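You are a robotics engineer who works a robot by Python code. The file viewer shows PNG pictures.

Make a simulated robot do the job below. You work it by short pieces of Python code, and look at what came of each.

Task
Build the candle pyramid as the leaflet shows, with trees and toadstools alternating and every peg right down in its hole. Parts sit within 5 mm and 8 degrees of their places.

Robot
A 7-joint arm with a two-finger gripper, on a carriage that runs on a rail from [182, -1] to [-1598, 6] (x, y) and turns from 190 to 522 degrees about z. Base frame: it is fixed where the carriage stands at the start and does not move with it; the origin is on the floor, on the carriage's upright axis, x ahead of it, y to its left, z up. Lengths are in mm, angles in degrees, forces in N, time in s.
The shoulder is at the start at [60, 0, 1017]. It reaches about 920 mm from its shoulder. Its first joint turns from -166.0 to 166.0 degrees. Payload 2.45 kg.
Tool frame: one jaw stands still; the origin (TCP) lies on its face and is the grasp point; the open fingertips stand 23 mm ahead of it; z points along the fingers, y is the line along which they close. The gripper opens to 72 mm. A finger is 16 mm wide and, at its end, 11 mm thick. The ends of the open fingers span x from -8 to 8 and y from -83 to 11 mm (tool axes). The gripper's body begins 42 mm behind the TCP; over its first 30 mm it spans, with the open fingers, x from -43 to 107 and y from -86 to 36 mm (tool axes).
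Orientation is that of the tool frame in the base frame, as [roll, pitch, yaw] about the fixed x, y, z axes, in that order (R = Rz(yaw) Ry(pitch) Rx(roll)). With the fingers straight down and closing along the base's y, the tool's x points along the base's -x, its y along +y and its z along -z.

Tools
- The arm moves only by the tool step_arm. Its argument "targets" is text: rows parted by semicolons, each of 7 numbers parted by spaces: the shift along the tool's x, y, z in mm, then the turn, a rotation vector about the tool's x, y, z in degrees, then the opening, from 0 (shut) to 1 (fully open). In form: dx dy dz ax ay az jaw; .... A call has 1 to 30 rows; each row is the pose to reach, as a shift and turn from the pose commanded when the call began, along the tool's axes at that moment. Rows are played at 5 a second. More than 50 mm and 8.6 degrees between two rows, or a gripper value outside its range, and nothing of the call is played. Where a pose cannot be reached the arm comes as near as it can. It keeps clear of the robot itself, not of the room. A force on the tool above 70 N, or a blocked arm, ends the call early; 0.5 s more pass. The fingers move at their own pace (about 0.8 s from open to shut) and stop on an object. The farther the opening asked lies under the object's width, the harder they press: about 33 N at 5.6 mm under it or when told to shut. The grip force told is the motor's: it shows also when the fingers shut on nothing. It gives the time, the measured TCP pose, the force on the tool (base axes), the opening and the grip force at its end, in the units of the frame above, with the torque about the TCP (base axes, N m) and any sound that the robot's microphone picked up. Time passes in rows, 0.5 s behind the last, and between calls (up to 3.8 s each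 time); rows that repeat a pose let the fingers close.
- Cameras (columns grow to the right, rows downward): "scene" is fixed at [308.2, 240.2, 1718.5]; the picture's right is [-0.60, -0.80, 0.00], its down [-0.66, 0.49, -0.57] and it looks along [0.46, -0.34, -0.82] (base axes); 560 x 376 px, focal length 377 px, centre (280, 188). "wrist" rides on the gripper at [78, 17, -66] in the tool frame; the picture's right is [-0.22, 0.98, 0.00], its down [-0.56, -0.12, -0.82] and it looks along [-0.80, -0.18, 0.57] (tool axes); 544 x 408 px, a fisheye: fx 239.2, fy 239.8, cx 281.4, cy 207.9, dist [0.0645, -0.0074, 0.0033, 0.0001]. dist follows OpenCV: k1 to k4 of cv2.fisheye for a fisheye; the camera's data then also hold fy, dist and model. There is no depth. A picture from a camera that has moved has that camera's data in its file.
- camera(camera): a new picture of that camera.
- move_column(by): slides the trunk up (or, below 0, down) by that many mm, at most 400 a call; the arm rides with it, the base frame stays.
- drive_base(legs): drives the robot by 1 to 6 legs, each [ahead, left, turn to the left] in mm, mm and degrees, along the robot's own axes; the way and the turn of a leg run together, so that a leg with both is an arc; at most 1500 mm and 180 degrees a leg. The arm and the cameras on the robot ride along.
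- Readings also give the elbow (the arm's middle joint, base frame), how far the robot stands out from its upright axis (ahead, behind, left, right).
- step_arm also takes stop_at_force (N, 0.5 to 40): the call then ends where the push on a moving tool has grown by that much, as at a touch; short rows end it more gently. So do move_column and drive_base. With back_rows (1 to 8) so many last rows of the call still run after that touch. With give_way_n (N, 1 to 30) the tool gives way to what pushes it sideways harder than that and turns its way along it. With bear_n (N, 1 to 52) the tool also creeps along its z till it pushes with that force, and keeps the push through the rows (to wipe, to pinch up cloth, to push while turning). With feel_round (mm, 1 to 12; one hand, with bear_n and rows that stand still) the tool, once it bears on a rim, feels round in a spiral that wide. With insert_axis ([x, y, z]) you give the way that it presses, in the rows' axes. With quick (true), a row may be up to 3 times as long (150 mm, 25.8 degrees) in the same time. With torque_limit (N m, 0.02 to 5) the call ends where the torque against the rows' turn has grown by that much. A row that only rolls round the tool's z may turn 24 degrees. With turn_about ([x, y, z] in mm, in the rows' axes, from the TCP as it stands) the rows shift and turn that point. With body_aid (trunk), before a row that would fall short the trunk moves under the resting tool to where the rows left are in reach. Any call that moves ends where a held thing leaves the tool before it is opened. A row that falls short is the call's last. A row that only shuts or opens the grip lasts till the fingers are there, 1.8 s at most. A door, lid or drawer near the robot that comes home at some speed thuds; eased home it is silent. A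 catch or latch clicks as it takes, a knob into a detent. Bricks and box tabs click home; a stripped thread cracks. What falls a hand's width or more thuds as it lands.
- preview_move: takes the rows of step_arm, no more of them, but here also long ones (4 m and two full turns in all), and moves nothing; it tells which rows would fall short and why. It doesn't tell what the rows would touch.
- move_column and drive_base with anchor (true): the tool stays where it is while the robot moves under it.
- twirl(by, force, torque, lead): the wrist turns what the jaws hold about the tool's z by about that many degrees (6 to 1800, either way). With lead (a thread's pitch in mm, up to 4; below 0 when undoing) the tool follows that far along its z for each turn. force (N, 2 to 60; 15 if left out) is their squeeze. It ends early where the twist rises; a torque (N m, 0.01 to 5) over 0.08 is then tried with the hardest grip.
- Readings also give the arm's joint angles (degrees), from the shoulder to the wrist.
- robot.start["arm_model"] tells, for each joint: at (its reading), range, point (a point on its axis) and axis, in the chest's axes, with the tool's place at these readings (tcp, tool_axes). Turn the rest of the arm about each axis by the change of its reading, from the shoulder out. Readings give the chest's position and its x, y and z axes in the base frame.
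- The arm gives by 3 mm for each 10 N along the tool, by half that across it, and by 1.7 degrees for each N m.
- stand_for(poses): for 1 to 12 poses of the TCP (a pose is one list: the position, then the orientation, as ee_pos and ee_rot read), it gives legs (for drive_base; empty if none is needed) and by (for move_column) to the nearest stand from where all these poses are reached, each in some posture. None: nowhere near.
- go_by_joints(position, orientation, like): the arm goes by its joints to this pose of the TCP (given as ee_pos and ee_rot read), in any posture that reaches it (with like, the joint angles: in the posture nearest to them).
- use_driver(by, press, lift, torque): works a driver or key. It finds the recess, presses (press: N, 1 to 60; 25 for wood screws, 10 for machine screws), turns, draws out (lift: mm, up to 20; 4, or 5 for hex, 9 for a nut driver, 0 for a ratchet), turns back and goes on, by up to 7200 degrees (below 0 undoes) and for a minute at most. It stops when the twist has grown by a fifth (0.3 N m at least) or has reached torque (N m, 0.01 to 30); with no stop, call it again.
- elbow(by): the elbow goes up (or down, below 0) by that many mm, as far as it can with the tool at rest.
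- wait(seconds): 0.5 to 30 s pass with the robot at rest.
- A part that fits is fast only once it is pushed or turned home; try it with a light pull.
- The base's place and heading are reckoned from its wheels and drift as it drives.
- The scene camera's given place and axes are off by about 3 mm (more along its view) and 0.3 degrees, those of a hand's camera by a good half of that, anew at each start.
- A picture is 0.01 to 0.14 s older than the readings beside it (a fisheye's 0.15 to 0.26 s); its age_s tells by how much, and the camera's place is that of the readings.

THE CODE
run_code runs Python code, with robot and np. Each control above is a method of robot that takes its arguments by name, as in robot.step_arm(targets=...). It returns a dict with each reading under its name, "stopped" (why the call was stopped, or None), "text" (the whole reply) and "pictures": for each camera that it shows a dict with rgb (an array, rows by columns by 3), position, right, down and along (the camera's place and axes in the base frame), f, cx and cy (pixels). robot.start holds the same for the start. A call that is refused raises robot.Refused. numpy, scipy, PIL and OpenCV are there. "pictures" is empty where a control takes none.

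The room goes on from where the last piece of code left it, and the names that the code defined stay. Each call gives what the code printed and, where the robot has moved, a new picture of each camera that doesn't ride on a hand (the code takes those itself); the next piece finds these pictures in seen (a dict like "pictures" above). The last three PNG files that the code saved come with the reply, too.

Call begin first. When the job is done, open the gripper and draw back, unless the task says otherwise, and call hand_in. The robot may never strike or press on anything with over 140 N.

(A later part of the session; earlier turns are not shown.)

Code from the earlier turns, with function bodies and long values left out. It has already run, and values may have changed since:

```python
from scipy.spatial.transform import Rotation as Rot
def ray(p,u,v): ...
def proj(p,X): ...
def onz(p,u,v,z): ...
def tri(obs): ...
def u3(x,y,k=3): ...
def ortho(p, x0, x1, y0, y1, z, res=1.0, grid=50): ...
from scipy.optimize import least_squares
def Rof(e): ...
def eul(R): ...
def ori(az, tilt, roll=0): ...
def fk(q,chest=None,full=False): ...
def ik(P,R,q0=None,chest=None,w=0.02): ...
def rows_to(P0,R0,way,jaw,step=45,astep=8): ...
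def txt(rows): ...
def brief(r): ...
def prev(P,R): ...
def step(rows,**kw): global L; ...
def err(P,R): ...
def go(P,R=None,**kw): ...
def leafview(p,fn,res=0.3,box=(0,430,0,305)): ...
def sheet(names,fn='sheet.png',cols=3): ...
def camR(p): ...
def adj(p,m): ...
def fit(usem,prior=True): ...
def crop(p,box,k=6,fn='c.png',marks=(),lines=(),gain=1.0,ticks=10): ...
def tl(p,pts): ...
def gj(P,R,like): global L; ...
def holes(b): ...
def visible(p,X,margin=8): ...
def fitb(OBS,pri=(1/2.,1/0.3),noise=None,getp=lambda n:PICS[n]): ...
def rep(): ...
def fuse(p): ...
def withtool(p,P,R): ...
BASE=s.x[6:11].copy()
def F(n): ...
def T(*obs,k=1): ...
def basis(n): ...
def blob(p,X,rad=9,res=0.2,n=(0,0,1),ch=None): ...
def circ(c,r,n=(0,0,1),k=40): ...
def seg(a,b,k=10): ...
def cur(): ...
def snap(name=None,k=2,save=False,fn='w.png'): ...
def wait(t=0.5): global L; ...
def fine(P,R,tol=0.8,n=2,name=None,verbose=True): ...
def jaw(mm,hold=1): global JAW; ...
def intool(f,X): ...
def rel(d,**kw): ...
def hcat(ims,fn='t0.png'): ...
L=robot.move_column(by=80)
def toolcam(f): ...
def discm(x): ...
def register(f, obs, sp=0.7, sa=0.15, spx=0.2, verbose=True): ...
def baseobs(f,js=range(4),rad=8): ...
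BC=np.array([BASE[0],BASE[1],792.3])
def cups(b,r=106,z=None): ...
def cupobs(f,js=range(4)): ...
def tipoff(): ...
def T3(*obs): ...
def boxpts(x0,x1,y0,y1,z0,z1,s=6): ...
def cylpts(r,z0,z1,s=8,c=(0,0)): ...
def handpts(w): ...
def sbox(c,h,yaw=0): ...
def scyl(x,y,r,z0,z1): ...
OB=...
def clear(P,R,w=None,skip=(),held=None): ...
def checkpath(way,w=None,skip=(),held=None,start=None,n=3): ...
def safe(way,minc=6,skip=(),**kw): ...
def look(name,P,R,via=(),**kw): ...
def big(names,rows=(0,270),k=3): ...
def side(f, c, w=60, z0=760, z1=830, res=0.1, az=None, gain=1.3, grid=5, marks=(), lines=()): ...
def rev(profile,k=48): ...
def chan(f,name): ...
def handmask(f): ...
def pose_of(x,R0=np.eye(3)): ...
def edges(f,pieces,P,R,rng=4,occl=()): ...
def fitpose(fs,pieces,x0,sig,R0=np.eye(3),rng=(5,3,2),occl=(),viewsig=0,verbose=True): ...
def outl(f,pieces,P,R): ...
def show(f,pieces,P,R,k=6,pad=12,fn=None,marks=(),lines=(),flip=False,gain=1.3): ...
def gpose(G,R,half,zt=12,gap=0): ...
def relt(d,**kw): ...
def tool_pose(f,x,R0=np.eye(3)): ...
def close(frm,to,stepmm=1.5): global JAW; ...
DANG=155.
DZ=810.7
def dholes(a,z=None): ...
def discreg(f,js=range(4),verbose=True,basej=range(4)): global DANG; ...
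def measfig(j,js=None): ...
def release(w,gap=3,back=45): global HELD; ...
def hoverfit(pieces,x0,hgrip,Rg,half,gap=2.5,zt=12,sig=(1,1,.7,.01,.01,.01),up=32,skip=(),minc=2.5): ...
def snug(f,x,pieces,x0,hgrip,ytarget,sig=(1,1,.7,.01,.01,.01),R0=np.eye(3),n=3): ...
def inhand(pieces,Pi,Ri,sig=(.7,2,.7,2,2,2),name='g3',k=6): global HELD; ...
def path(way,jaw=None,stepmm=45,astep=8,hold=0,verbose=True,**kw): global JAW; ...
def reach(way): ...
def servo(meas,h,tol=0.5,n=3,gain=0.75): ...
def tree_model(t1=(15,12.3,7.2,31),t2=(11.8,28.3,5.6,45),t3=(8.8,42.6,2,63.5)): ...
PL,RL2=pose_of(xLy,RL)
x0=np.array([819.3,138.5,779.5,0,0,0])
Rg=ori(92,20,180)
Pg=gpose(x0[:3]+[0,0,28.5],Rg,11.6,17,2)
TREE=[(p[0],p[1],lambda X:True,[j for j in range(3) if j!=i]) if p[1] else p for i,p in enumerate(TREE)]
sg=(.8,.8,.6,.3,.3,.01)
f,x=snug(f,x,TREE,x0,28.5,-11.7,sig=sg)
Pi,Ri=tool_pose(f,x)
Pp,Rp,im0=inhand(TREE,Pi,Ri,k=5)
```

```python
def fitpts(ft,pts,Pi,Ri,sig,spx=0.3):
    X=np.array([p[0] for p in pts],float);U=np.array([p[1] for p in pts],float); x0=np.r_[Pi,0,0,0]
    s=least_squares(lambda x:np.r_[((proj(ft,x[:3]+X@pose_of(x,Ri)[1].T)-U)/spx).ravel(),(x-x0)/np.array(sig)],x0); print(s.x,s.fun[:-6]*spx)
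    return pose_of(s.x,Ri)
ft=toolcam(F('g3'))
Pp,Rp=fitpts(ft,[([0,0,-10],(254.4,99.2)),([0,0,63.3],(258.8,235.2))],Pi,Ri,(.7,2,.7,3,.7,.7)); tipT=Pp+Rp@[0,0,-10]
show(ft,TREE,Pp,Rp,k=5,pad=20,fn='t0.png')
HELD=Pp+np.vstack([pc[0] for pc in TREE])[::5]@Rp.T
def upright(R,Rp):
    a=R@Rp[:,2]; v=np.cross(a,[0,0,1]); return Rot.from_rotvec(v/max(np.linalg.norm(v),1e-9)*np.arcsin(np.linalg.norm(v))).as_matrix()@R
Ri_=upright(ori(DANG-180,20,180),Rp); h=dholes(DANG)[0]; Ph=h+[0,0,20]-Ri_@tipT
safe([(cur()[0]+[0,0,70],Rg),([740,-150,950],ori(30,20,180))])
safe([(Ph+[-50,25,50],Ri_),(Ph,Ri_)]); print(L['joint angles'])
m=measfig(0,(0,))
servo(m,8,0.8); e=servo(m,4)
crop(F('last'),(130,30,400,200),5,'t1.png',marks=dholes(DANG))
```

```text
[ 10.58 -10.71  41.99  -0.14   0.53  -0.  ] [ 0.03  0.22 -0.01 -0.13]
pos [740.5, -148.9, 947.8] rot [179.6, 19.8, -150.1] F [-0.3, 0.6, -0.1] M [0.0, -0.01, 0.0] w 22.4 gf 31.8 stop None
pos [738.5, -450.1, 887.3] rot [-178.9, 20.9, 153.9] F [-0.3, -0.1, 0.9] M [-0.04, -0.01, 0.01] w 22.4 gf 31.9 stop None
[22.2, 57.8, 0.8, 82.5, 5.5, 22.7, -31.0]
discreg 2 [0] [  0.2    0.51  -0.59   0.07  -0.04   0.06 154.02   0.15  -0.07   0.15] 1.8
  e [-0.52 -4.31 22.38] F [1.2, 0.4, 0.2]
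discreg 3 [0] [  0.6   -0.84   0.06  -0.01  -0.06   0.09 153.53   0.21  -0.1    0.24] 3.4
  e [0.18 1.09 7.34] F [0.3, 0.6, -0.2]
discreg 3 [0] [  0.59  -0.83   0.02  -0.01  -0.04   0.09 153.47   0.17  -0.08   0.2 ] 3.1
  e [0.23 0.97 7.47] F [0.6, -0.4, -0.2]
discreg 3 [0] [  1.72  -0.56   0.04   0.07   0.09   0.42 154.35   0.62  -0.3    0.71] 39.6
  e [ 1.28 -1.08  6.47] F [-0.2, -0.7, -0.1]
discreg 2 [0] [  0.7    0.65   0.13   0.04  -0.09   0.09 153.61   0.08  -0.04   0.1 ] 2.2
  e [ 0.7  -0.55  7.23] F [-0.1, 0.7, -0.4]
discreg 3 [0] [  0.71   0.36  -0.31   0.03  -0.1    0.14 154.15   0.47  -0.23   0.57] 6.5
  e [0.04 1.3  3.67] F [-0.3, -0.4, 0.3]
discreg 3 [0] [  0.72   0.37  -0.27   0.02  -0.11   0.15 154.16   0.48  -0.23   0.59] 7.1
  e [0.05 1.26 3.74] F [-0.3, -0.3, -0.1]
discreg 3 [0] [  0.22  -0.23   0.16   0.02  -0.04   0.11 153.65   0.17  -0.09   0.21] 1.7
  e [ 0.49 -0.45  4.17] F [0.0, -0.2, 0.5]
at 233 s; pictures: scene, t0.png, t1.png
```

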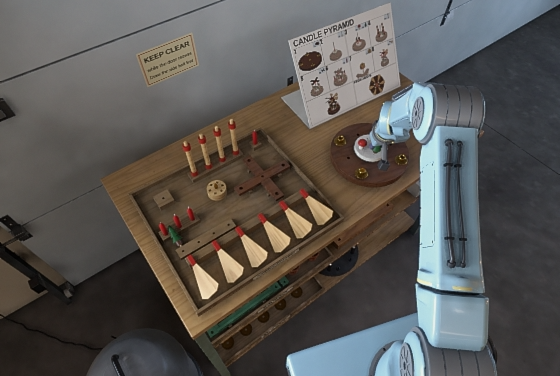

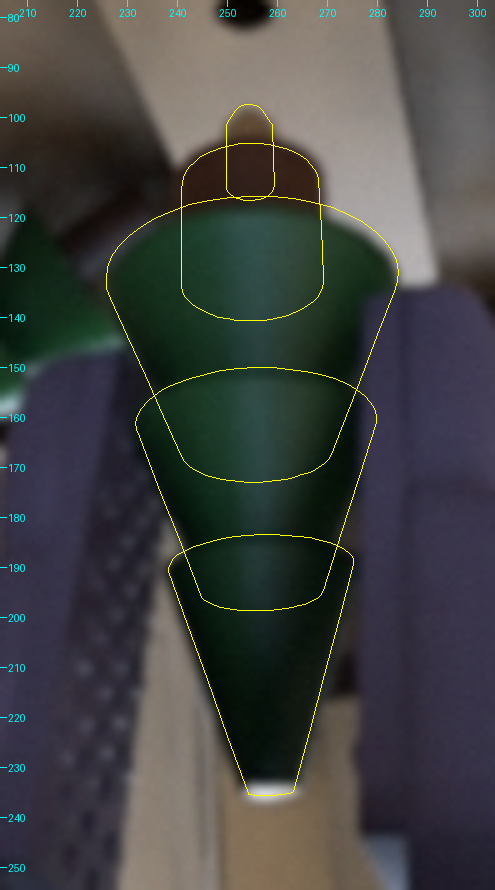

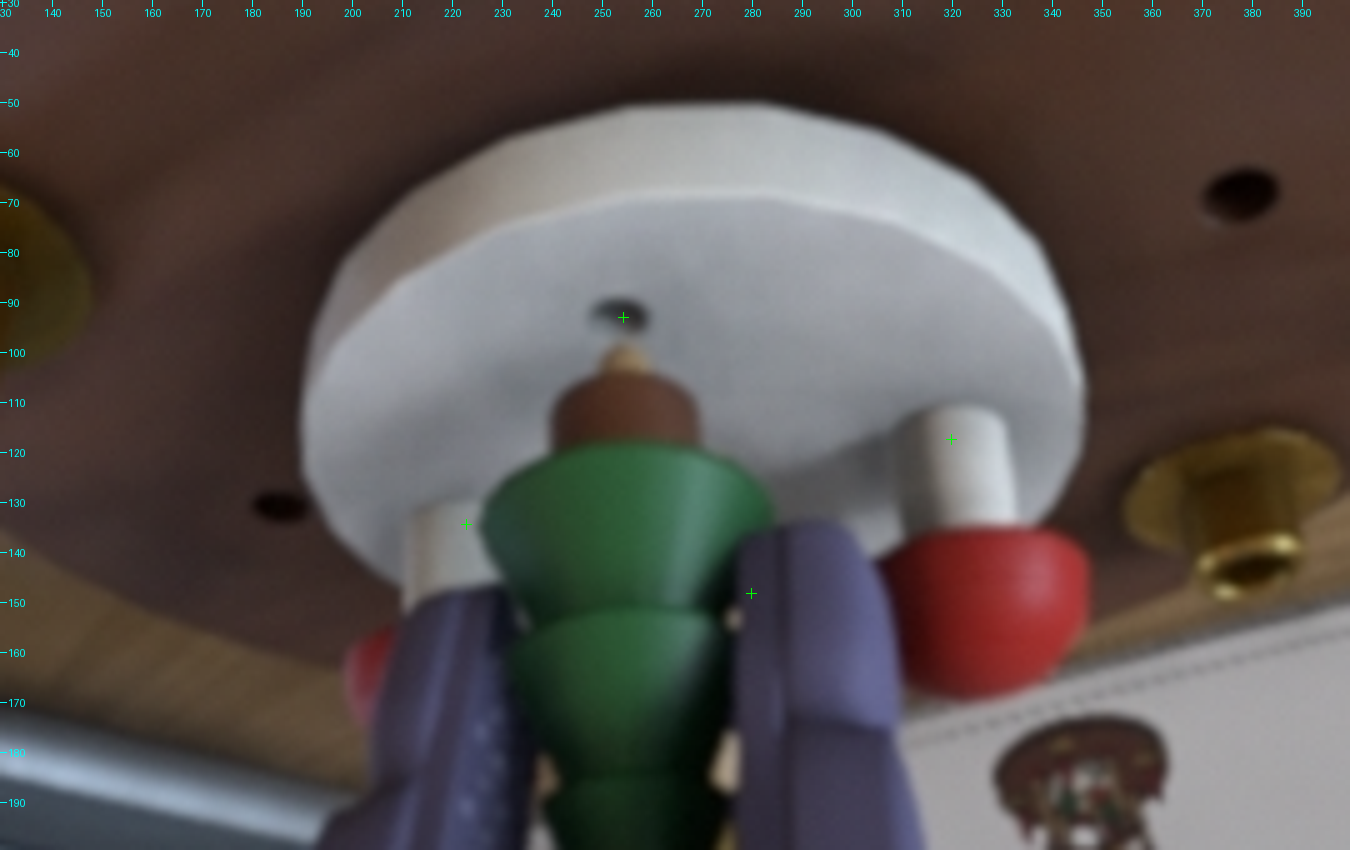

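```python
rel([0,0,-18],stop_at_force=4,stepmm=1.5); wait(); f=snap('last'); print(f['TP']+f['TR']@tipT-dholes(DANG)[0],L['wrist_force'])
crop(f,(200,70,310,150),8,'t0.png')
```

```text
pos [741.5, -446.0, 854.2] rot [-179.0, 21.0, 153.9] F [0.3, 0.0, 0.6] M [-0.02, 0.0, 0.0] w 22.4 gf 31.8 stop stopped in row 12: the force on the tool changed by as much as was asked; the commanded pose now lies on the row's line, as far along as the tool got
[ 0.89 -0.97 -9.47] [0.3, -0.1, 0.8]
at 237 s; pictures: scene, t0.png
```

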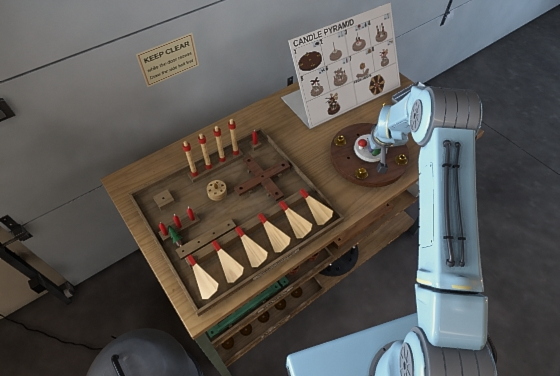

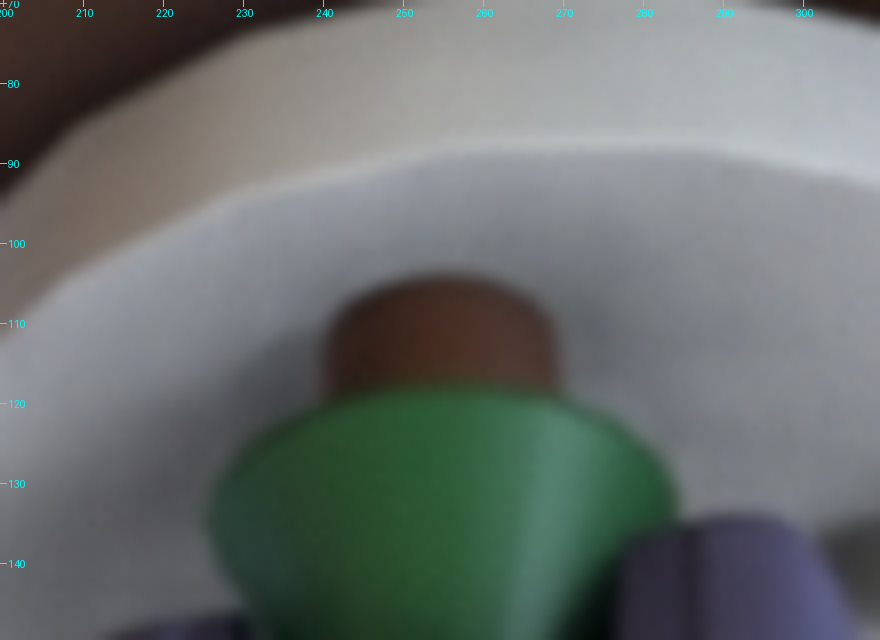

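```python
rel([0,0,-3],stop_at_force=5,stepmm=1); wait(); f=snap(); print(f['TP']+f['TR']@tipT-dholes(DANG)[0],L['wrist_force'])
release(32,3,55); wait(); f=snap('g7'); H=dholes(DANG)
a=show(f,TREE,H[0],np.eye(3),k=5,pad=40); OB['fig0']=scyl(*H[0][:2],15,810,876)
Rr=ori(40,0,180); RODTOP=np.array([BC[0],BC[1],998.5]); Pr=gpose(RODTOP-[0,0,25],Rr,3,5,4)
P,R=cur(); jaw(24)
safe([(P+[-25,12,30],R),([700,-440,1050],ori(-20,10,180)),(Pr+[0,0,65],Rr)]); f=fine(Pr+[0,0,65],Rr,n=1,name='r0'); print(L['joint angles'])
hcat([a,crop(f,(170,0,390,170),4,None,marks=[RODTOP,*dholes(DANG)])])
```

```text
pos [741.5, -446.1, 854.2] rot [-179.0, 21.0, 153.9] F [-0.7, 0.4, 1.1] M [0.0, -0.03, 0.03] w 22.4 gf 32.1 stop stopped in row 3: the force on the tool changed by as much as was asked; the commanded pose now lies on the row's line, as far along as the tool got
[ 0.93 -1.08 -9.47] [-0.4, -0.1, 1.2]
jaw 27.3 0.0 F [0.8, -0.9, -0.9] None
pos [724.6, -433.5, 904.1] rot [-179.0, 21.0, 153.9] F [0.2, 0.3, 0.0] M [-0.01, -0.03, 0.0] w 32.1 gf 0.0 stop None
jaw 24.5 0.1 F [0.8, -0.9, 1.5] None
pos [764.1, -468.1, 1045.3] rot [179.7, 0.2, -139.7] F [-0.2, -0.5, 0.3] M [-0.02, 0.0, 0.0] w 24.5 gf 0.0 stop None
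fine 1 [-0.31 -0.41  0.09] [ 0.03 -0.25 -0.01] F [0.3, 0.1, 0.0]
[22.6, 60.5, 7.5, 43.2, -34.1, 91.7, -104.3]
at 248 s; pictures: scene, t0.png
```

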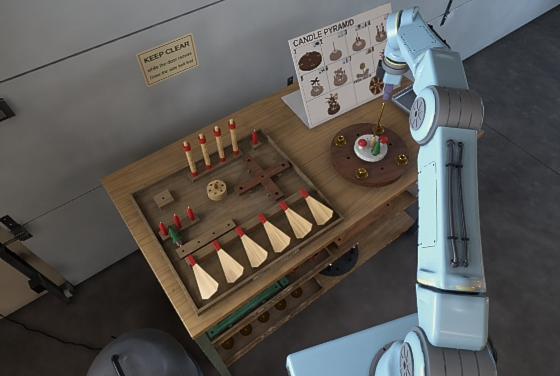

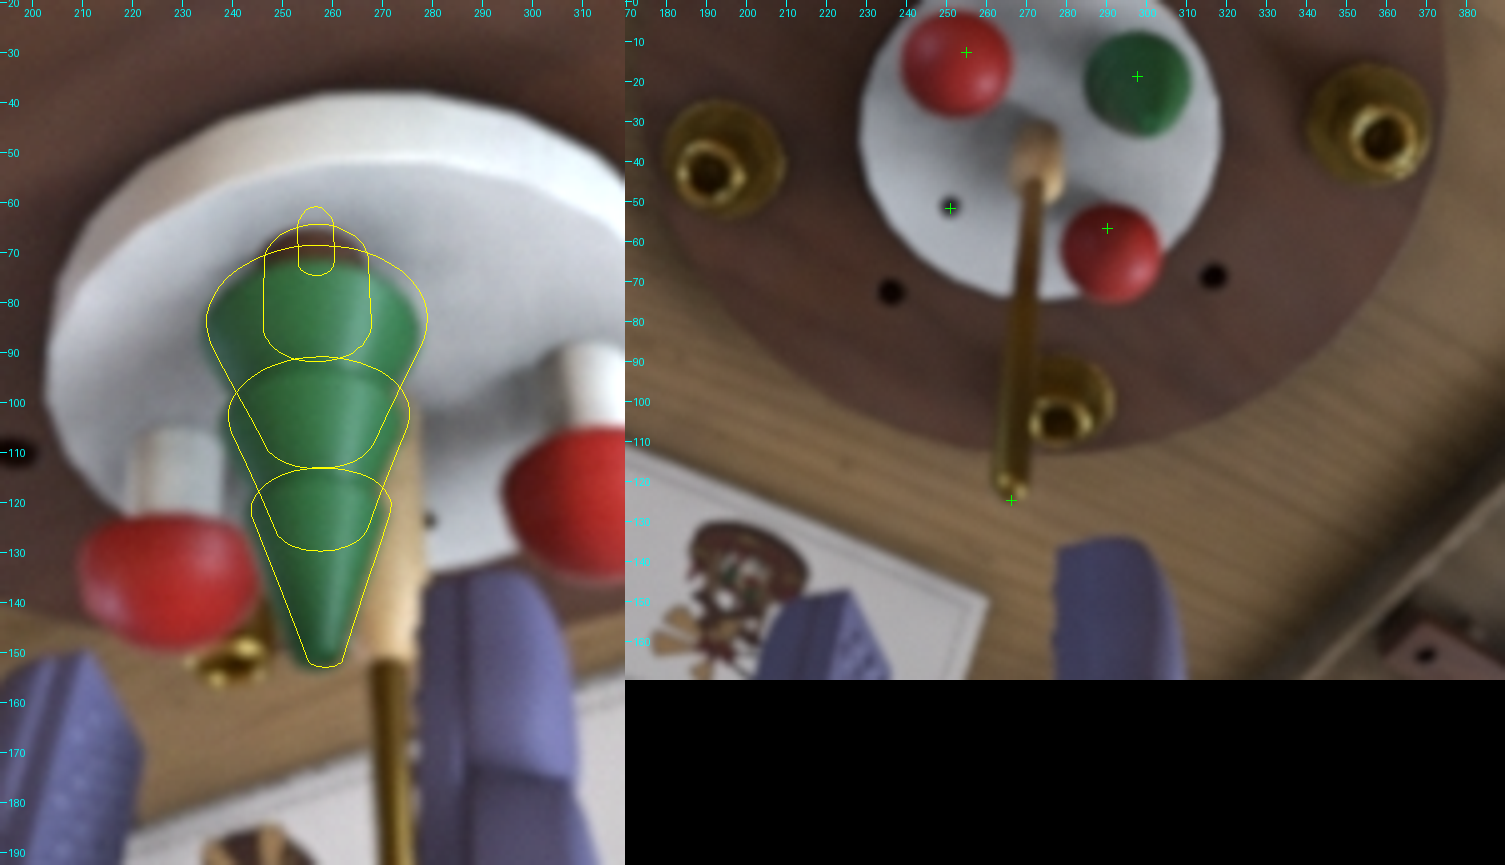

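```python
def gripturn(az0,turn,z=973.5,zt=5):
    global DANG
    Rr=ori(az0,0,180); c_=np.array([BC[0],BC[1],z])
    go(gpose(c_,Rr,3,zt,4),Rr,stop_at_force=3); fine(gpose(c_,Rr,3,zt,0.5),Rr,n=1,tol=1)
    jaw(10); jaw(0,2)
    n=int(np.ceil(abs(turn)/20)); way=[(gpose(c_,ori(az0+turn*i/n,0,180),2.8,zt),ori(az0+turn*i/n,0,180)) for i in range(1,n+1)]
    print(reach(way)); r=path(way,astep=6,stop_at_force=6)
    wait(); print(L['wrist_force'],L['moment'],L['joint angles']); DANG+=turn
gripturn(40,-184)
release(24,4,0); rel([0,0,62]); wait(); f=snap('r1')
crop(f,(170,0,390,170),5,'t0.png',marks=[RODTOP,*dholes(DANG)])
```

```text
pos [768.2, -469.5, 978.1] rot [-179.8, -0.1, -140.0] F [-0.4, -0.3, -0.1] M [0.02, 0.01, 0.01] w 24.5 gf 0.1 stop None
fine 1 [ 2.5  -0.5   0.04] [-0.12  0.39  0.06] F [0.3, 0.1, 0.1]
jaw 10.1 0.2 F [0.4, -0.6, -0.5] None
jaw 6.1 32.0 F [1.0, -1.6, 0.3] None
every row is in reach
pos [773.5, -473.3, 978.3] rot [179.8, -0.3, 35.8] F [1.6, -0.8, -0.5] M [-0.21, -0.3, 0.0] w 6.2 gf 32.3 stop None
[1.6, -2.0, 0.1] [-0.25, -0.37, -0.02] [11.5, 67.5, -27.6, 43.5, 1.5, 87.1, 67.9]
jaw 10.8 0.1 F [0.5, 0.1, 0.0] None
pos [773.3, -476.4, 1042.5] rot [-179.0, -0.1, 35.9] F [0.6, 0.1, -1.3] M [0.01, -0.03, 0.01] w 24.1 gf 0.0 stop None
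at 267 s; pictures: scene, t0.png
```

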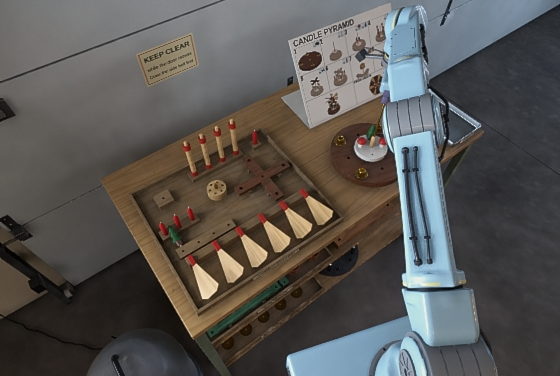

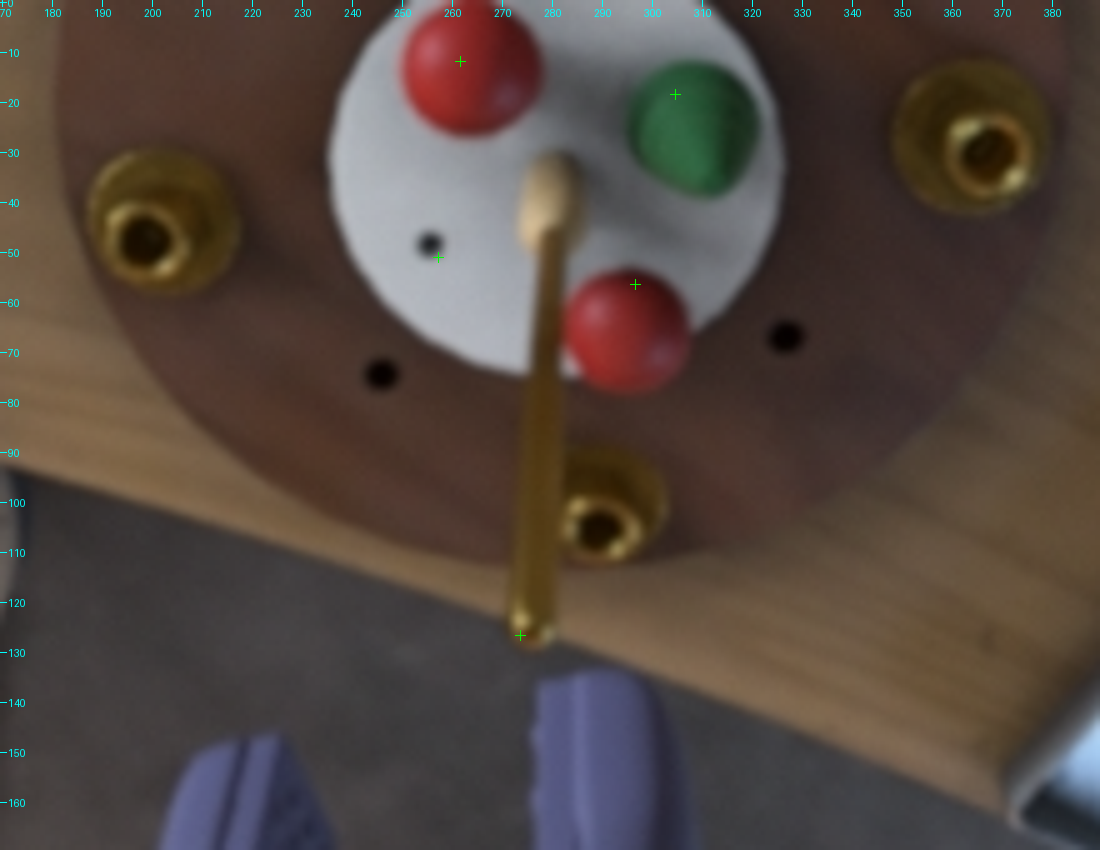

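```python
DANG-=4; g,H=discreg(f,(2,)); print(DANG)
def setfigs(js):
    H=dholes(DANG)
    for j in js: OB['fig%d'%j]=scyl(*H[j][:2],15,810,848 if j%2 else 835); OB['figb%d'%j]=scyl(*H[j][:2],9,810,848 if j%2 else 876)
setfigs((0,1,3))
GL=PL+RL2[:,2]*28.3
for t in (0,5,10,15):
    R=ori(0.7,t,0); P=gpose(GL,R,11.5,16,2); print(t,clear(P,R,34,skip=['treeL'])[:5],ik(P,R,[-30,50,20,80,20,40,150]))
Rg=ori(0.7,8,0); Pg=gpose(GL,Rg,11.5,16,2)
way=[([740,-400,1060],ori(30,5,0)),([780,0,1000],ori(20,10,0)),(Pg+[-10,0,90],Rg)]
print(reach(way),checkpath(way))
R=ori(DANG,68,0); P=gpose(dholes(DANG)[2]+[0,0,28.3],R,11,16); print(clear(P,R,30)[:6])
```

```text
discreg 2 [2] [ -0.07   0.23  -0.08   0.08   0.03  -0.04 -37.33  -0.1    0.08   0.03] 0.8
-37.33263559509874
0 [(1.0, 'body', 'candle1'), (1.0, 'body', 'candle2'), (2.5, 'ffix', 'candlerack'), (3.9, 'fmov', 'candlerack'), (10.5, 'ffix', 'candle1')] (array([-42.  ,  73.75, -12.6 ,  59.03,   1.  ,  56.93, 172.  ]), np.float64(0.014109338934061164))
5 [(2.9, 'ffix', 'candlerack'), (3.1, 'body', 'candle1'), (3.1, 'body', 'candle2'), (3.9, 'fmov', 'candlerack'), (9.9, 'ffix', 'candle1')] (array([-44.39,  71.81, -15.64,  65.1 ,   8.06,  47.38, 172.  ]), np.float64(0.01208089621045284))
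10 [(3.6, 'ffix', 'candlerack'), (4.2, 'fmov', 'candlerack'), (5.5, 'body', 'candle1'), (7.3, 'body', 'candle2'), (9.4, 'ffix', 'candle1')] (array([-46.24,  70.26, -17.32,  70.44,  14.1 ,  38.09, 172.  ]), np.float64(0.011627800881536124))
15 [(4.3, 'ffix', 'candlerack'), (4.7, 'fmov', 'candlerack'), (9.0, 'ffix', 'candle1'), (10.1, 'body', 'candle1'), (12.2, 'fmov', 'wallL')] (array([-47.53,  68.97, -17.87,  75.19,  19.47,  28.84, 172.  ]), np.float64(0.011648017850039903))
every row is in reach [(22.8, 'ffix', 'rod')]
[(9.6, 'fmov', 'fig1'), (12.3, 'ffix', 'fig3'), (15.6, 'fmov', 'figb1'), (18.3, 'ffix', 'disc'), (18.3, 'ffix', 'figb3'), (18.3, 'fmov', 'disc')]
at 267 s; pictures: scene
```

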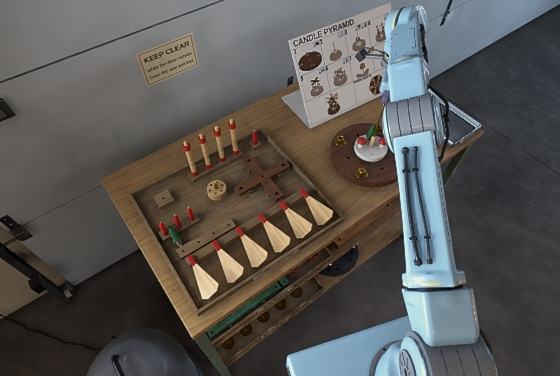

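```python
Rg=ori(0.7,12,0); Pg=gpose(GL,Rg,11.5,16,2.5); jaw(32)
way=[([740,-400,1060],ori(30,5,0)),([780,0,1000],ori(20,10,0)),(Pg+[-10,0,90],Rg)]
print(reach(way+[(Pg,Rg)]))
safe(way); print(L['joint angles'],L['elbow'])
f0=look('h0',Pg+[-10,0,70],Rg); f1=look('h1',Pg+[-5,0,35],Rg)
TREEG=[p if i<3 else (p[0],None) for i,p in enumerate(TREE)]
x=fitpose([f0,f1,F('t3'),F('t4'),F('f1')],TREEG,[*PL,0,0,0],[1,1,.7,1,1,.01],R0=RL2,viewsig=.5)
hcat([show(g,TREE,*pose_of(x,RL2),k=6,pad=30) for g in (f0,f1)])
```

```text
jaw 32.0 0.2 F [0.5, 0.5, 0.6] None
every row is in reach
pos [858.8, 168.2, 890.7] rot [179.9, -12.1, 0.8] F [-0.3, 0.4, 0.1] M [0.02, -0.03, 0.01] w 32.0 gf 0.1 stop None
[-58.6, 65.3, -39.6, 77.6, 36.9, 48.6, 152.2] [543.2, 201.3, 1238.8]
h0 [-58.5, 66.2, -38.7, 78.3, 38.5, 46.6, 151.9] [548.3, 199.0, 1230.7]
h1 [-56.9, 70.5, -37.5, 75.1, 40.5, 44.9, 152.4] [561.6, 196.1, 1202.1]
fit [845.58 182.77 775.93   1.46  -0.22  -0.  ] [(115, -0.01, 0.2), (105, -0.07, 0.26), (67, 0.29, 0.53), (92, 0.22, 0.37), (57, -0.12, 0.41)] [-0.03 -0.7  -0.2   0.18 -0.62 -0.24 -0.32  0.82  0.27 -0.19  0.35 -0.23
  0.34  0.09  0.34]
at 273 s; pictures: scene, t0.png
```

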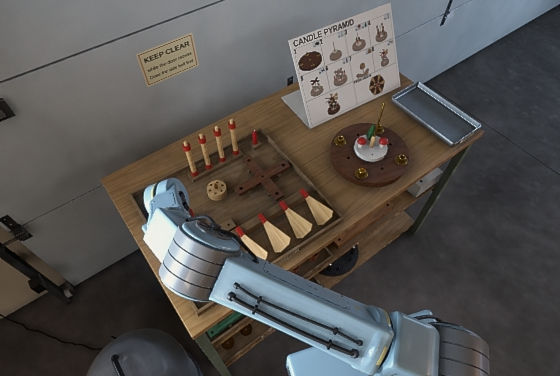

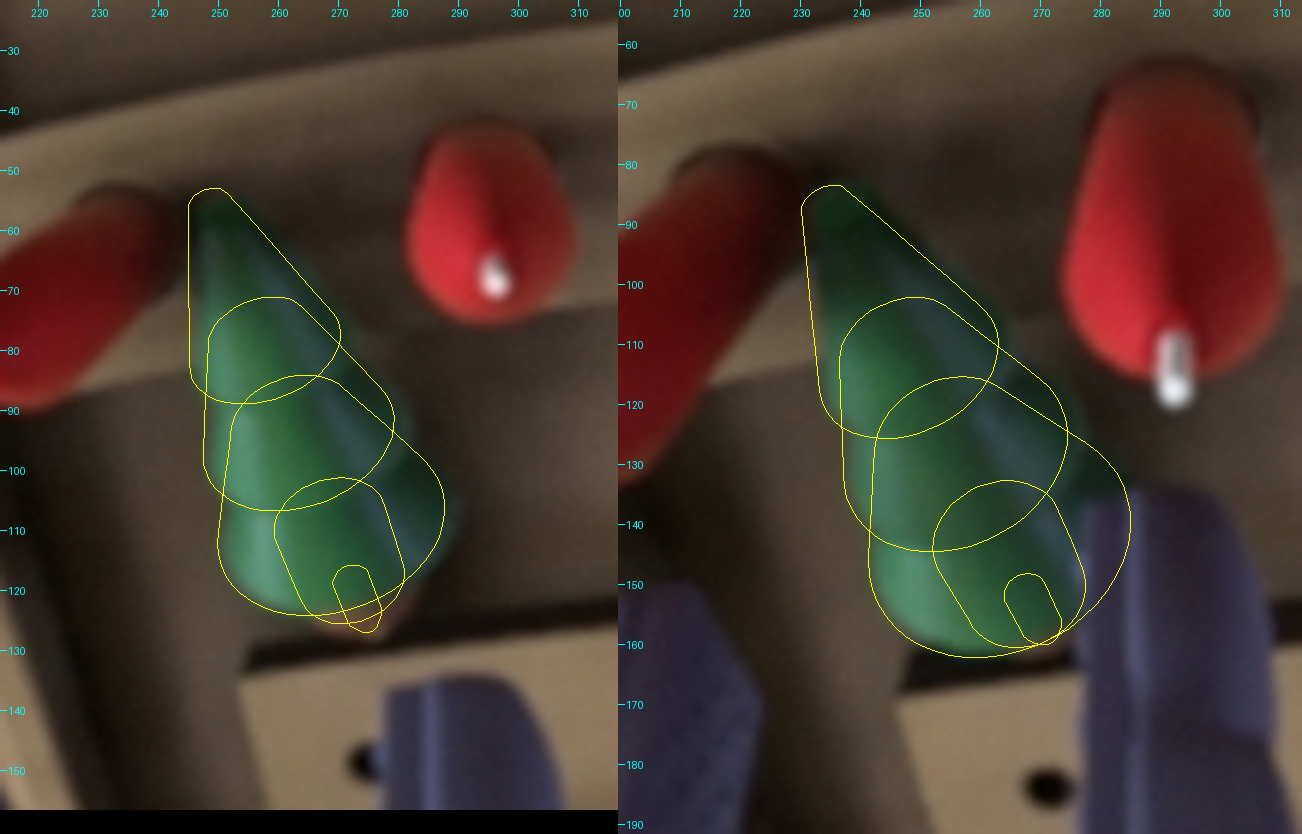

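```python
PL,RL2=pose_of(x,RL2); print(RL2[:,2]); GL=PL+RL2[:,2]*28.3
azL=np.degrees(np.arctan2(RL2[1,2],RL2[0,2])); Rg=ori(azL,12,0); Pg=gpose(GL,Rg,11.5,16,3.3); print(azL)
fine(Pg+[-4,0,25],Rg,n=1)
safe([(Pg,Rg)],minc=2,skip=['treeL'],stop_at_force=3); wait(); f=snap('h2')
x0=np.r_[PL,0,0,0]; sg=(.8,.8,.6,.5,.5,.01)
x=fitpose([f],TREEG,x0,sg,R0=RL2); P,R=pose_of(x,RL2); print(intool(f,P+R[:,2]*28.3))
show(f,TREE,P,R,k=7,pad=35,fn='t0.png')
```

```text
[ 0.87 -0.    0.5 ]
-0.005087363378360444
fine 1 [ 0.88  0.27 -0.48] [-0.14 -0.37 -0.4 ] F [-0.2, 0.0, -0.1]
pos [869.0, 168.3, 805.1] rot [179.8, -12.1, -0.1] F [0.4, 0.7, -0.2] M [0.02, -0.02, -0.01] w 32.0 gf 0.1 stop None
fit [845.39 181.59 775.18   0.38  -0.11  -0.  ] [(87, 0.08, 0.34)] 
[ -1.48 -13.22  15.11]
at 277 s; pictures: scene, t0.png
```

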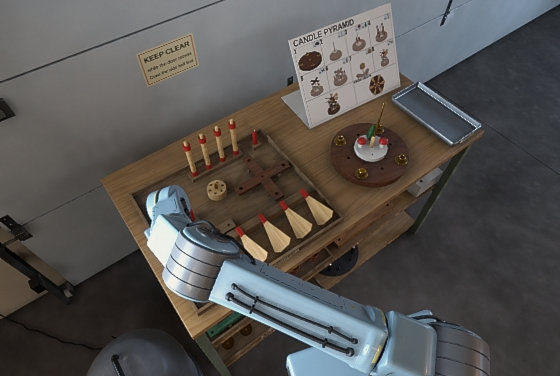

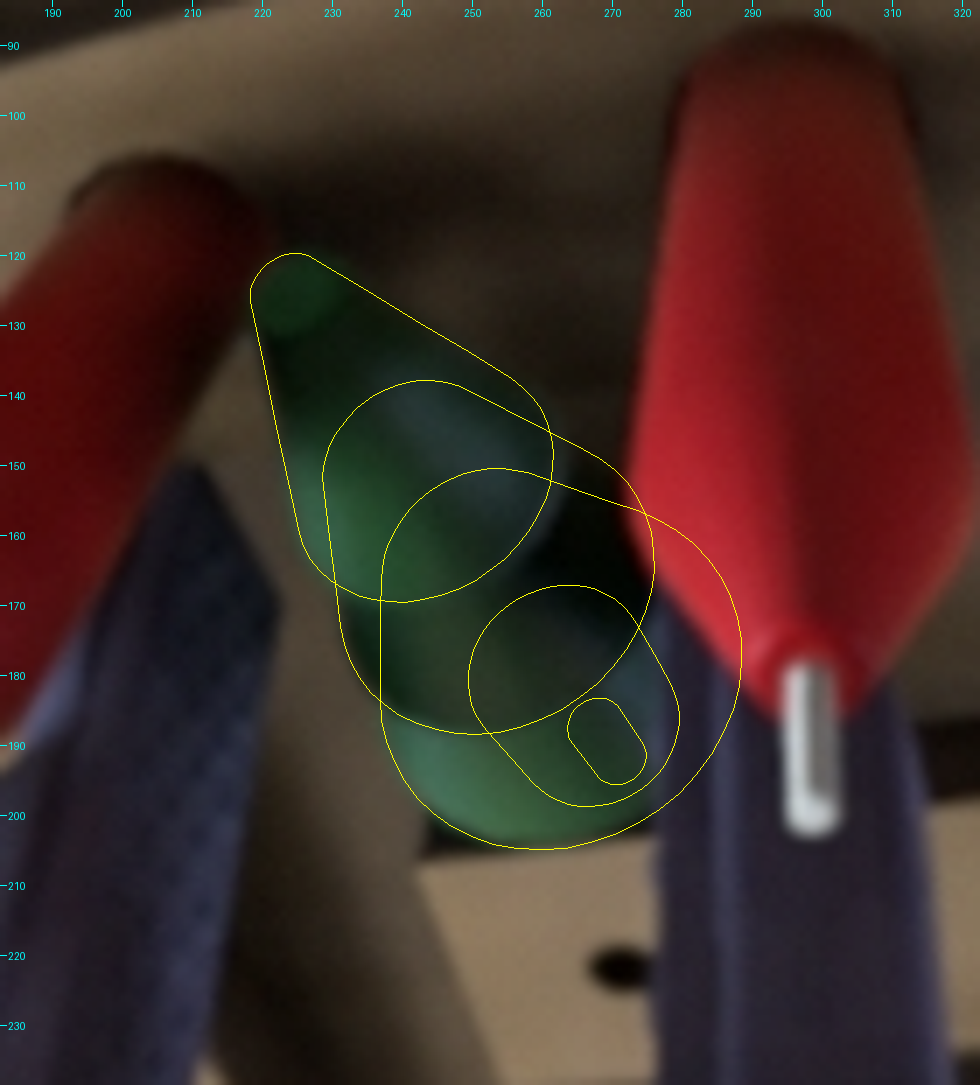

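```python
Pi,Ri=tool_pose(f,x,RL2)
relt([0,-1.0,0]); close(29,18); Pi[1]=-11
rel([-3,0,20],stop_at_force=6); rel([-10,0,70],stop_at_force=6); del OB['treeL']
Pp,Rp,im0=inhand(TREEG,Pi,Ri,sig=(.7,1.5,.7,3,2,.01),k=8,name='h3'); print(Pi); im0.save('t0.png')
```

```text
pos [868.4, 169.6, 807.0] rot [179.8, -12.1, -0.1] F [0.2, 0.4, -0.1] M [0.02, 0.0, 0.02] w 32.0 gf 0.1 stop None
closed 21.6 32.1 F [-0.8, -0.7, 0.0] None
pos [865.8, 170.4, 825.6] rot [179.8, -12.1, -0.1] F [-0.1, 0.7, -0.9] M [0.03, 0.01, -0.02] w 21.6 gf 32.3 stop None
pos [854.2, 171.5, 896.0] rot [179.8, -12.1, -0.1] F [-0.1, -0.2, -0.3] M [0.01, -0.03, -0.03] w 21.6 gf 31.9 stop None
fit [-27.49 -10.19  25.27   1.17   3.5    0.  ] [(64, -0.07, 0.33)] 
[-28.42 -11.    23.78]
at 285 s; pictures: scene, t0.png
```

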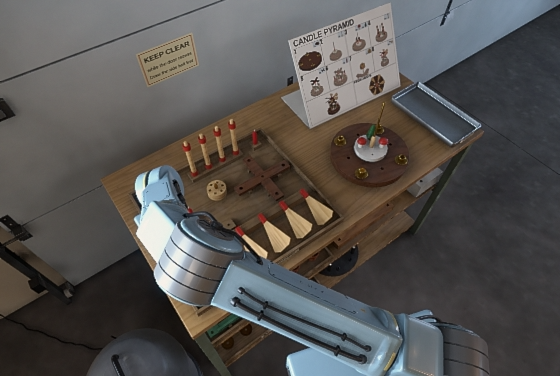

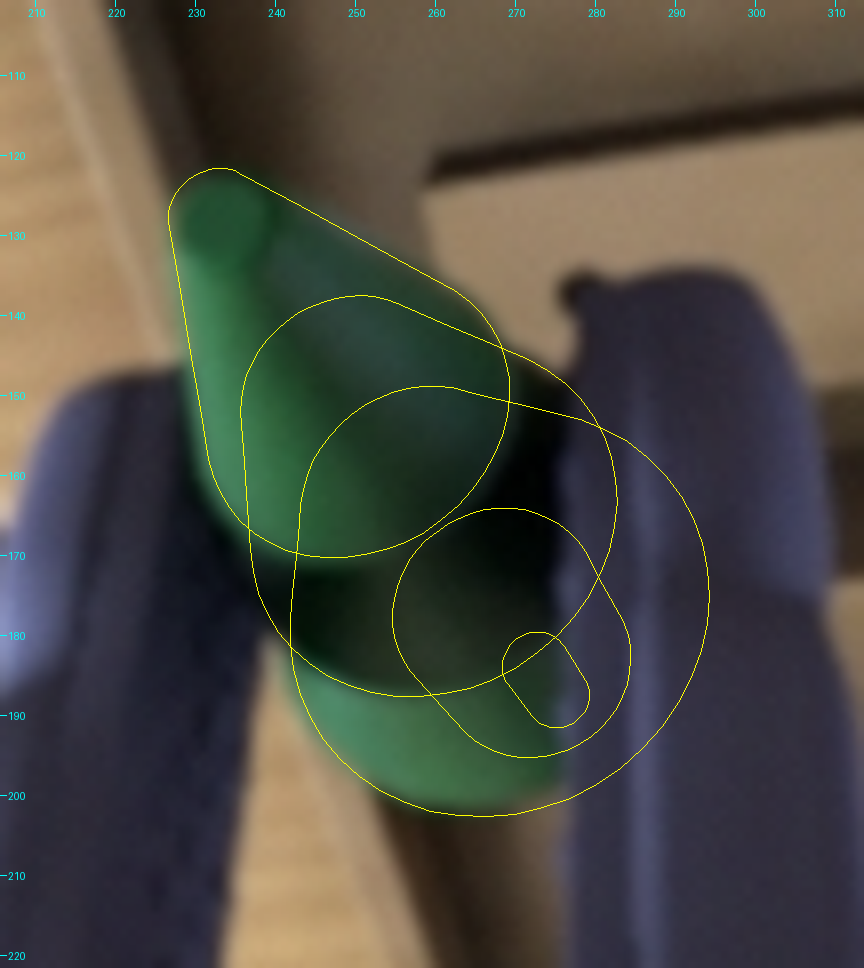

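```python
tipT=Pp+Rp@[0,0,-10]; print(tipT,Rp[:,2])
Ri_=upright(ori(DANG,72,0),Rp); h=dholes(DANG)[2]; Ph=h+[0,0,30]-Ri_@tipT
print(Ri_[:,2],clear(Ph-[0,0,40],Ri_,30)[:5])
way=[([800,50,960],ori(-5,35,0)),([700,-300,960],ori(-35,65,0)),(Ph+[-45,35,30],Ri_),(Ph,Ri_)]
print(reach(way+[(Ph-[0,0,40],Ri_)]),checkpath(way,held=HELD))
safe(way[:2]); print(L['joint angles'],L['elbow'])
safe(way[2:]); print(L['joint angles'],L['elbow'])
wait(); f=snap('h4'); crop(f,(120,20,420,270),4,'t0.png',marks=[*dholes(DANG),*holes(BASE)])
```

```text
[-36.8  -10.29  28.9 ] [ 0.93  0.01 -0.36]
[ 0.74 -0.57 -0.36] [(8.3, 'fmov', 'fig1'), (11.7, 'ffix', 'fig3'), (14.3, 'fmov', 'figb1'), (17.7, 'ffix', 'figb3'), (18.2, 'ffix', 'collar')]
every row is in reach [(15.8, 'held', 'rod'), (19.7, 'fmov', 'rod'), (20.7, 'held', 'collar')]
pos [699.7, -302.2, 963.7] rot [-179.9, -65.0, -35.3] F [-1.0, 0.3, 0.0] M [-0.03, 0.01, -0.01] w 21.6 gf 31.9 stop None
[50.3, 61.5, 53.0, 129.9, 39.9, -81.3, 154.7] [387.3, -356.2, 1270.4]
pos [728.9, -451.9, 883.1] rot [178.6, -68.9, -35.8] F [-0.5, 1.7, 0.2] M [0.04, -0.02, 0.01] w 21.6 gf 31.4 stop None
[54.3, 74.2, 45.2, 105.0, 16.7, -62.4, 149.4] [368.5, -394.5, 1179.4]
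at 290 s; pictures: scene, t0.png
```

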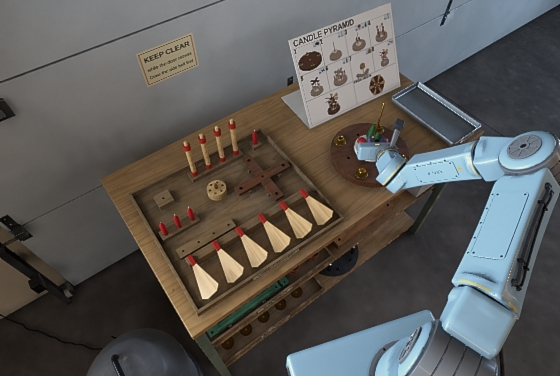

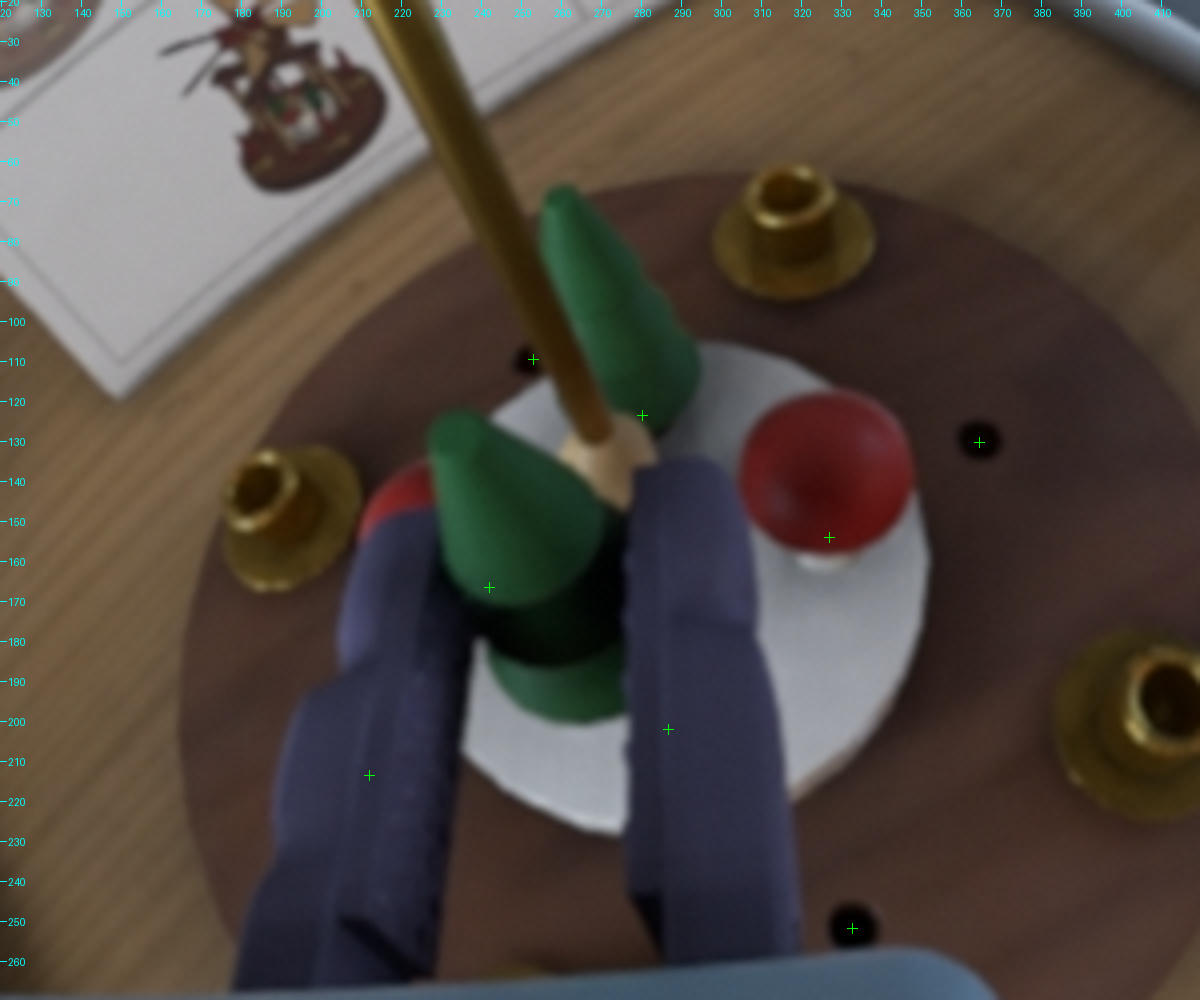

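```python
P,R=cur(); safe([(P+R@[0,-22,0]+[0,0,12],R)],verbose=False); wait(); f=snap('h5')
g=register(f,baseobs(f,(2,3))+cupobs(f,(2,)))
uv,X,d,cn=blob(g,dholes(DANG)[2],6.5); print(X,dholes(DANG)[2],d,cn,np.linalg.norm((X-BC)[:2])); HT=X.copy()
a=crop(g,(260,140,380,260),5,None,marks=[X],lines=[circ(X,3.05)])
def m(f):
    g=register(f,baseobs(f,(2,3))); return g['TP']+g['TR']@tipT-HT
servo(m,12,1); e=servo(m,3.5,0.5)
hcat([a,crop(F('last'),(200,100,400,260),4,None,marks=[HT,*holes(BASE)])])
```

```text
reg 3 [ 0.12  0.3  -0.79  0.03 -0.08 -0.03] 1.1
[ 744.26 -448.77  810.7 ] [ 742.73 -452.15  810.7 ] 10.014988 0.4235699 35.023748483933446
reg 2 [ 0.1   0.32 -0.38  0.06 -0.01  0.  ] 0.3
  e [13.78 14.37 38.19] F [-0.9, 0.2, 0.4]
reg 2 [ 0.09  0.51 -0.39  0.06  0.   -0.04] 0.3
  e [-0.62  1.92 12.8 ] F [0.2, 0.1, 0.3]
reg 2 [-0.81  0.02 -0.4   0.03  0.06 -0.01] 0.3
  e [-0.35  0.55 12.93] F [0.2, 1.2, 0.5]
reg 2 [-0.75  0.1  -0.39  0.04  0.06 -0.01] 0.2
  e [-0.29  0.64 12.94] F [-0.3, 0.7, -1.0]
reg 2 [ 0.23  0.15 -0.16  0.02 -0.01  0.06] 0.3
  e [ 0.3  -0.41  2.99] F [0.0, 0.3, -1.1]
reg 2 [ 0.53  0.87  0.14  0.03 -0.03  0.06] 0.3
  e [-0.5   0.12  2.79] F [0.3, -0.4, 0.7]
reg 2 [ 0.18  0.32 -0.26  0.04 -0.    0.08] 0.4
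  e [-0.22 -0.62  2.99] F [-0.8, 0.3, 0.1]
at 299 s; pictures: scene, t0.png
```

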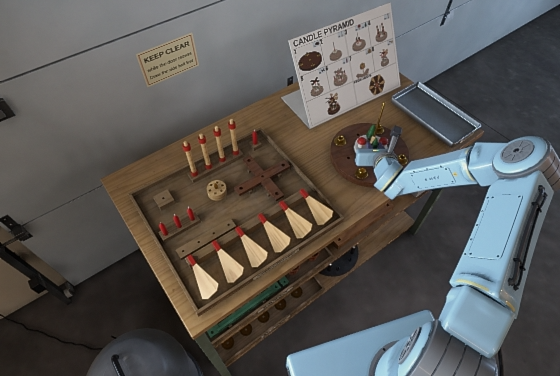

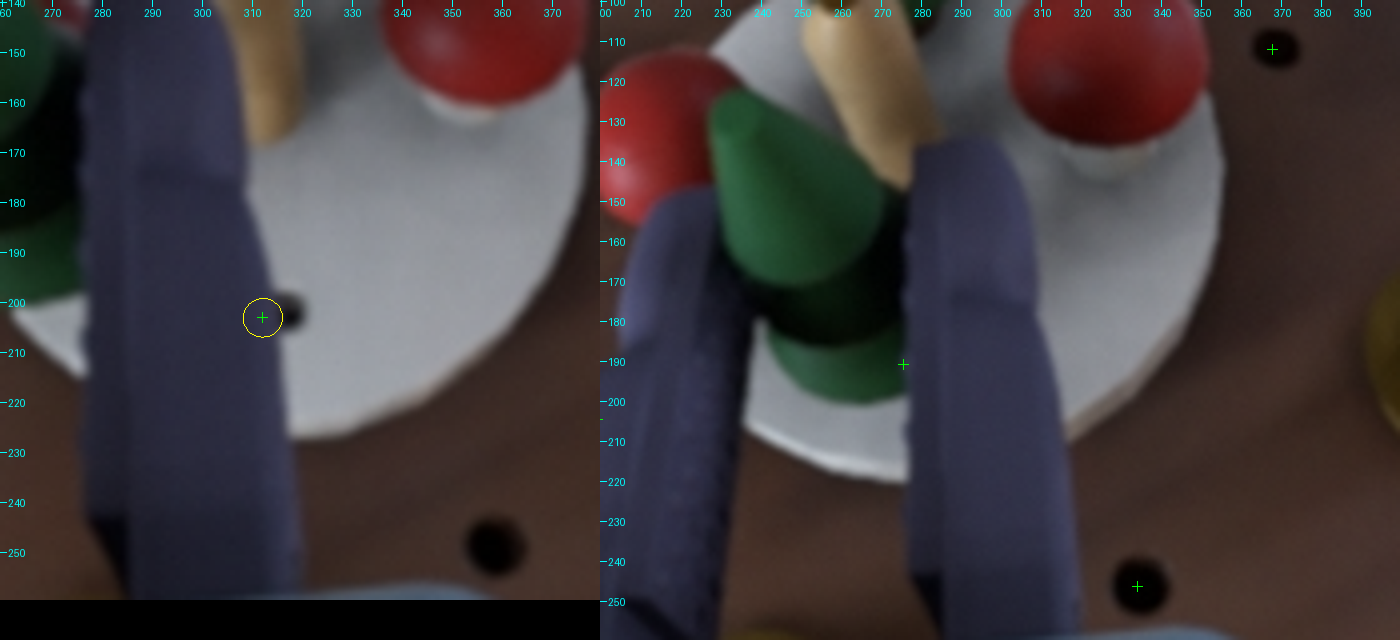

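```python
f=F('h5'); g=register(f,baseobs(f,(2,3))+cupobs(f,(2,)))
HT=onz(g,316.7,201.9,DZ); print(HT,dholes(DANG)[2],np.linalg.norm((HT-BC)[:2]))
a=crop(g,(300,187,335,217),14,'t0.png',marks=[HT],lines=[circ(HT,3.05)])
HT=(HT+dholes(DANG)[2])/2
e=servo(m,3.0,0.5)
rel([0,0,-17],stop_at_force=4,stepmm=1.5); wait(); f=snap('last'); print(m(f),L['wrist_force'])
```

```text
reg 3 [ 0.12  0.3  -0.79  0.03 -0.08 -0.03] 1.1
[ 742.55 -451.92  810.7 ] [ 742.73 -452.15  810.7 ] 34.28777603638029
reg 2 [ 0.2   0.43 -0.18  0.04 -0.01  0.06] 0.3
  e [1.38 2.65 3.07] F [0.3, -0.2, -0.6]
reg 2 [ 0.35  0.67 -0.45  0.07 -0.01  0.03] 0.2
  e [0.93 0.26 3.32] F [0.9, 0.5, -0.6]
reg 2 [-0.12  0.4  -0.57  0.07  0.02 -0.  ] 0.3
  e [-0.46  0.2   3.34] F [-0.3, 0.9, -0.4]
reg 2 [ 1.14  0.25 -0.16  0.03 -0.06  0.04] 0.2
  e [ 0.37 -0.32  3.19] F [0.5, 0.2, 0.5]
pos [726.2, -452.9, 848.6] rot [178.7, -68.8, -35.8] F [-1.1, -0.2, 1.1] M [-0.01, -0.01, 0.01] w 21.6 gf 32.1 stop stopped in row 11: the force on the tool changed by as much as was asked; the commanded pose now lies on the row's line, as far along as the tool got
reg 2 [-0.57  0.3  -0.47  0.05  0.04 -0.04] 0.3
[-0.37  0.1  -7.69] [-0.1, -0.2, 0.6]
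at 306 s; pictures: scene, t0.png
```

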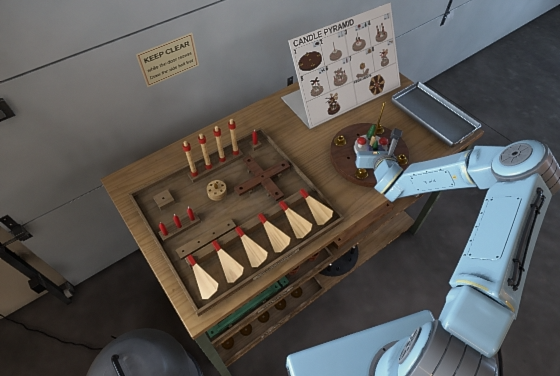

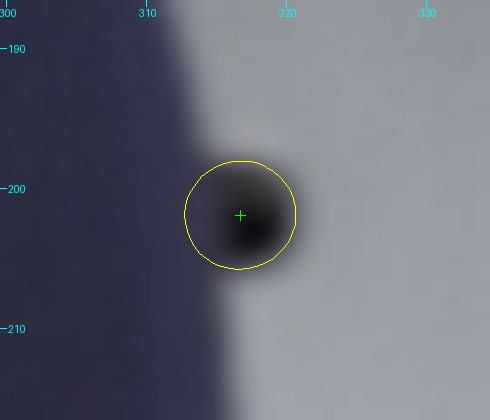

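```python
rel([0,0,-4],stop_at_force=6,stepmm=1); wait(); print(m(snap()),L['wrist_force'])
release(31,3.5,45); setfigs((0,1,2,3))
f=look('v0',[680,-400,850],ori(-38,88,0))
hcat([side(f,BC,130,785,890,res=0.11,lines=outl(f,TREE,dholes(DANG)[2],np.eye(3)))])
```

```text
pos [724.9, -452.1, 848.3] rot [178.8, -68.8, -35.9] F [-0.5, 0.1, 1.1] M [0.03, -0.02, -0.02] w 21.6 gf 32.1 stop stopped in row 4: the force on the tool changed by as much as was asked; the commanded pose now lies on the row's line, as far along as the tool got
reg 2 [-0.1   0.38 -0.36  0.05  0.01 -0.  ] 0.2
[-0.24  0.7  -7.85] [-0.9, 0.4, 3.3]
jaw 26.9 0.5 F [-0.3, 0.2, -0.4] None
pos [689.1, -430.9, 863.0] rot [178.8, -68.8, -36.0] F [0.7, 0.0, 0.6] M [-0.01, -0.02, 0.01] w 30.3 gf 0.0 stop None
elbow low [307.0, -419.0, 1047.3]
v0 [63.7, 93.7, 51.1, 113.0, -0.6, -91.7, 151.2] [308.5, -418.9, 1047.6]
at 313 s; pictures: scene, t0.png
```

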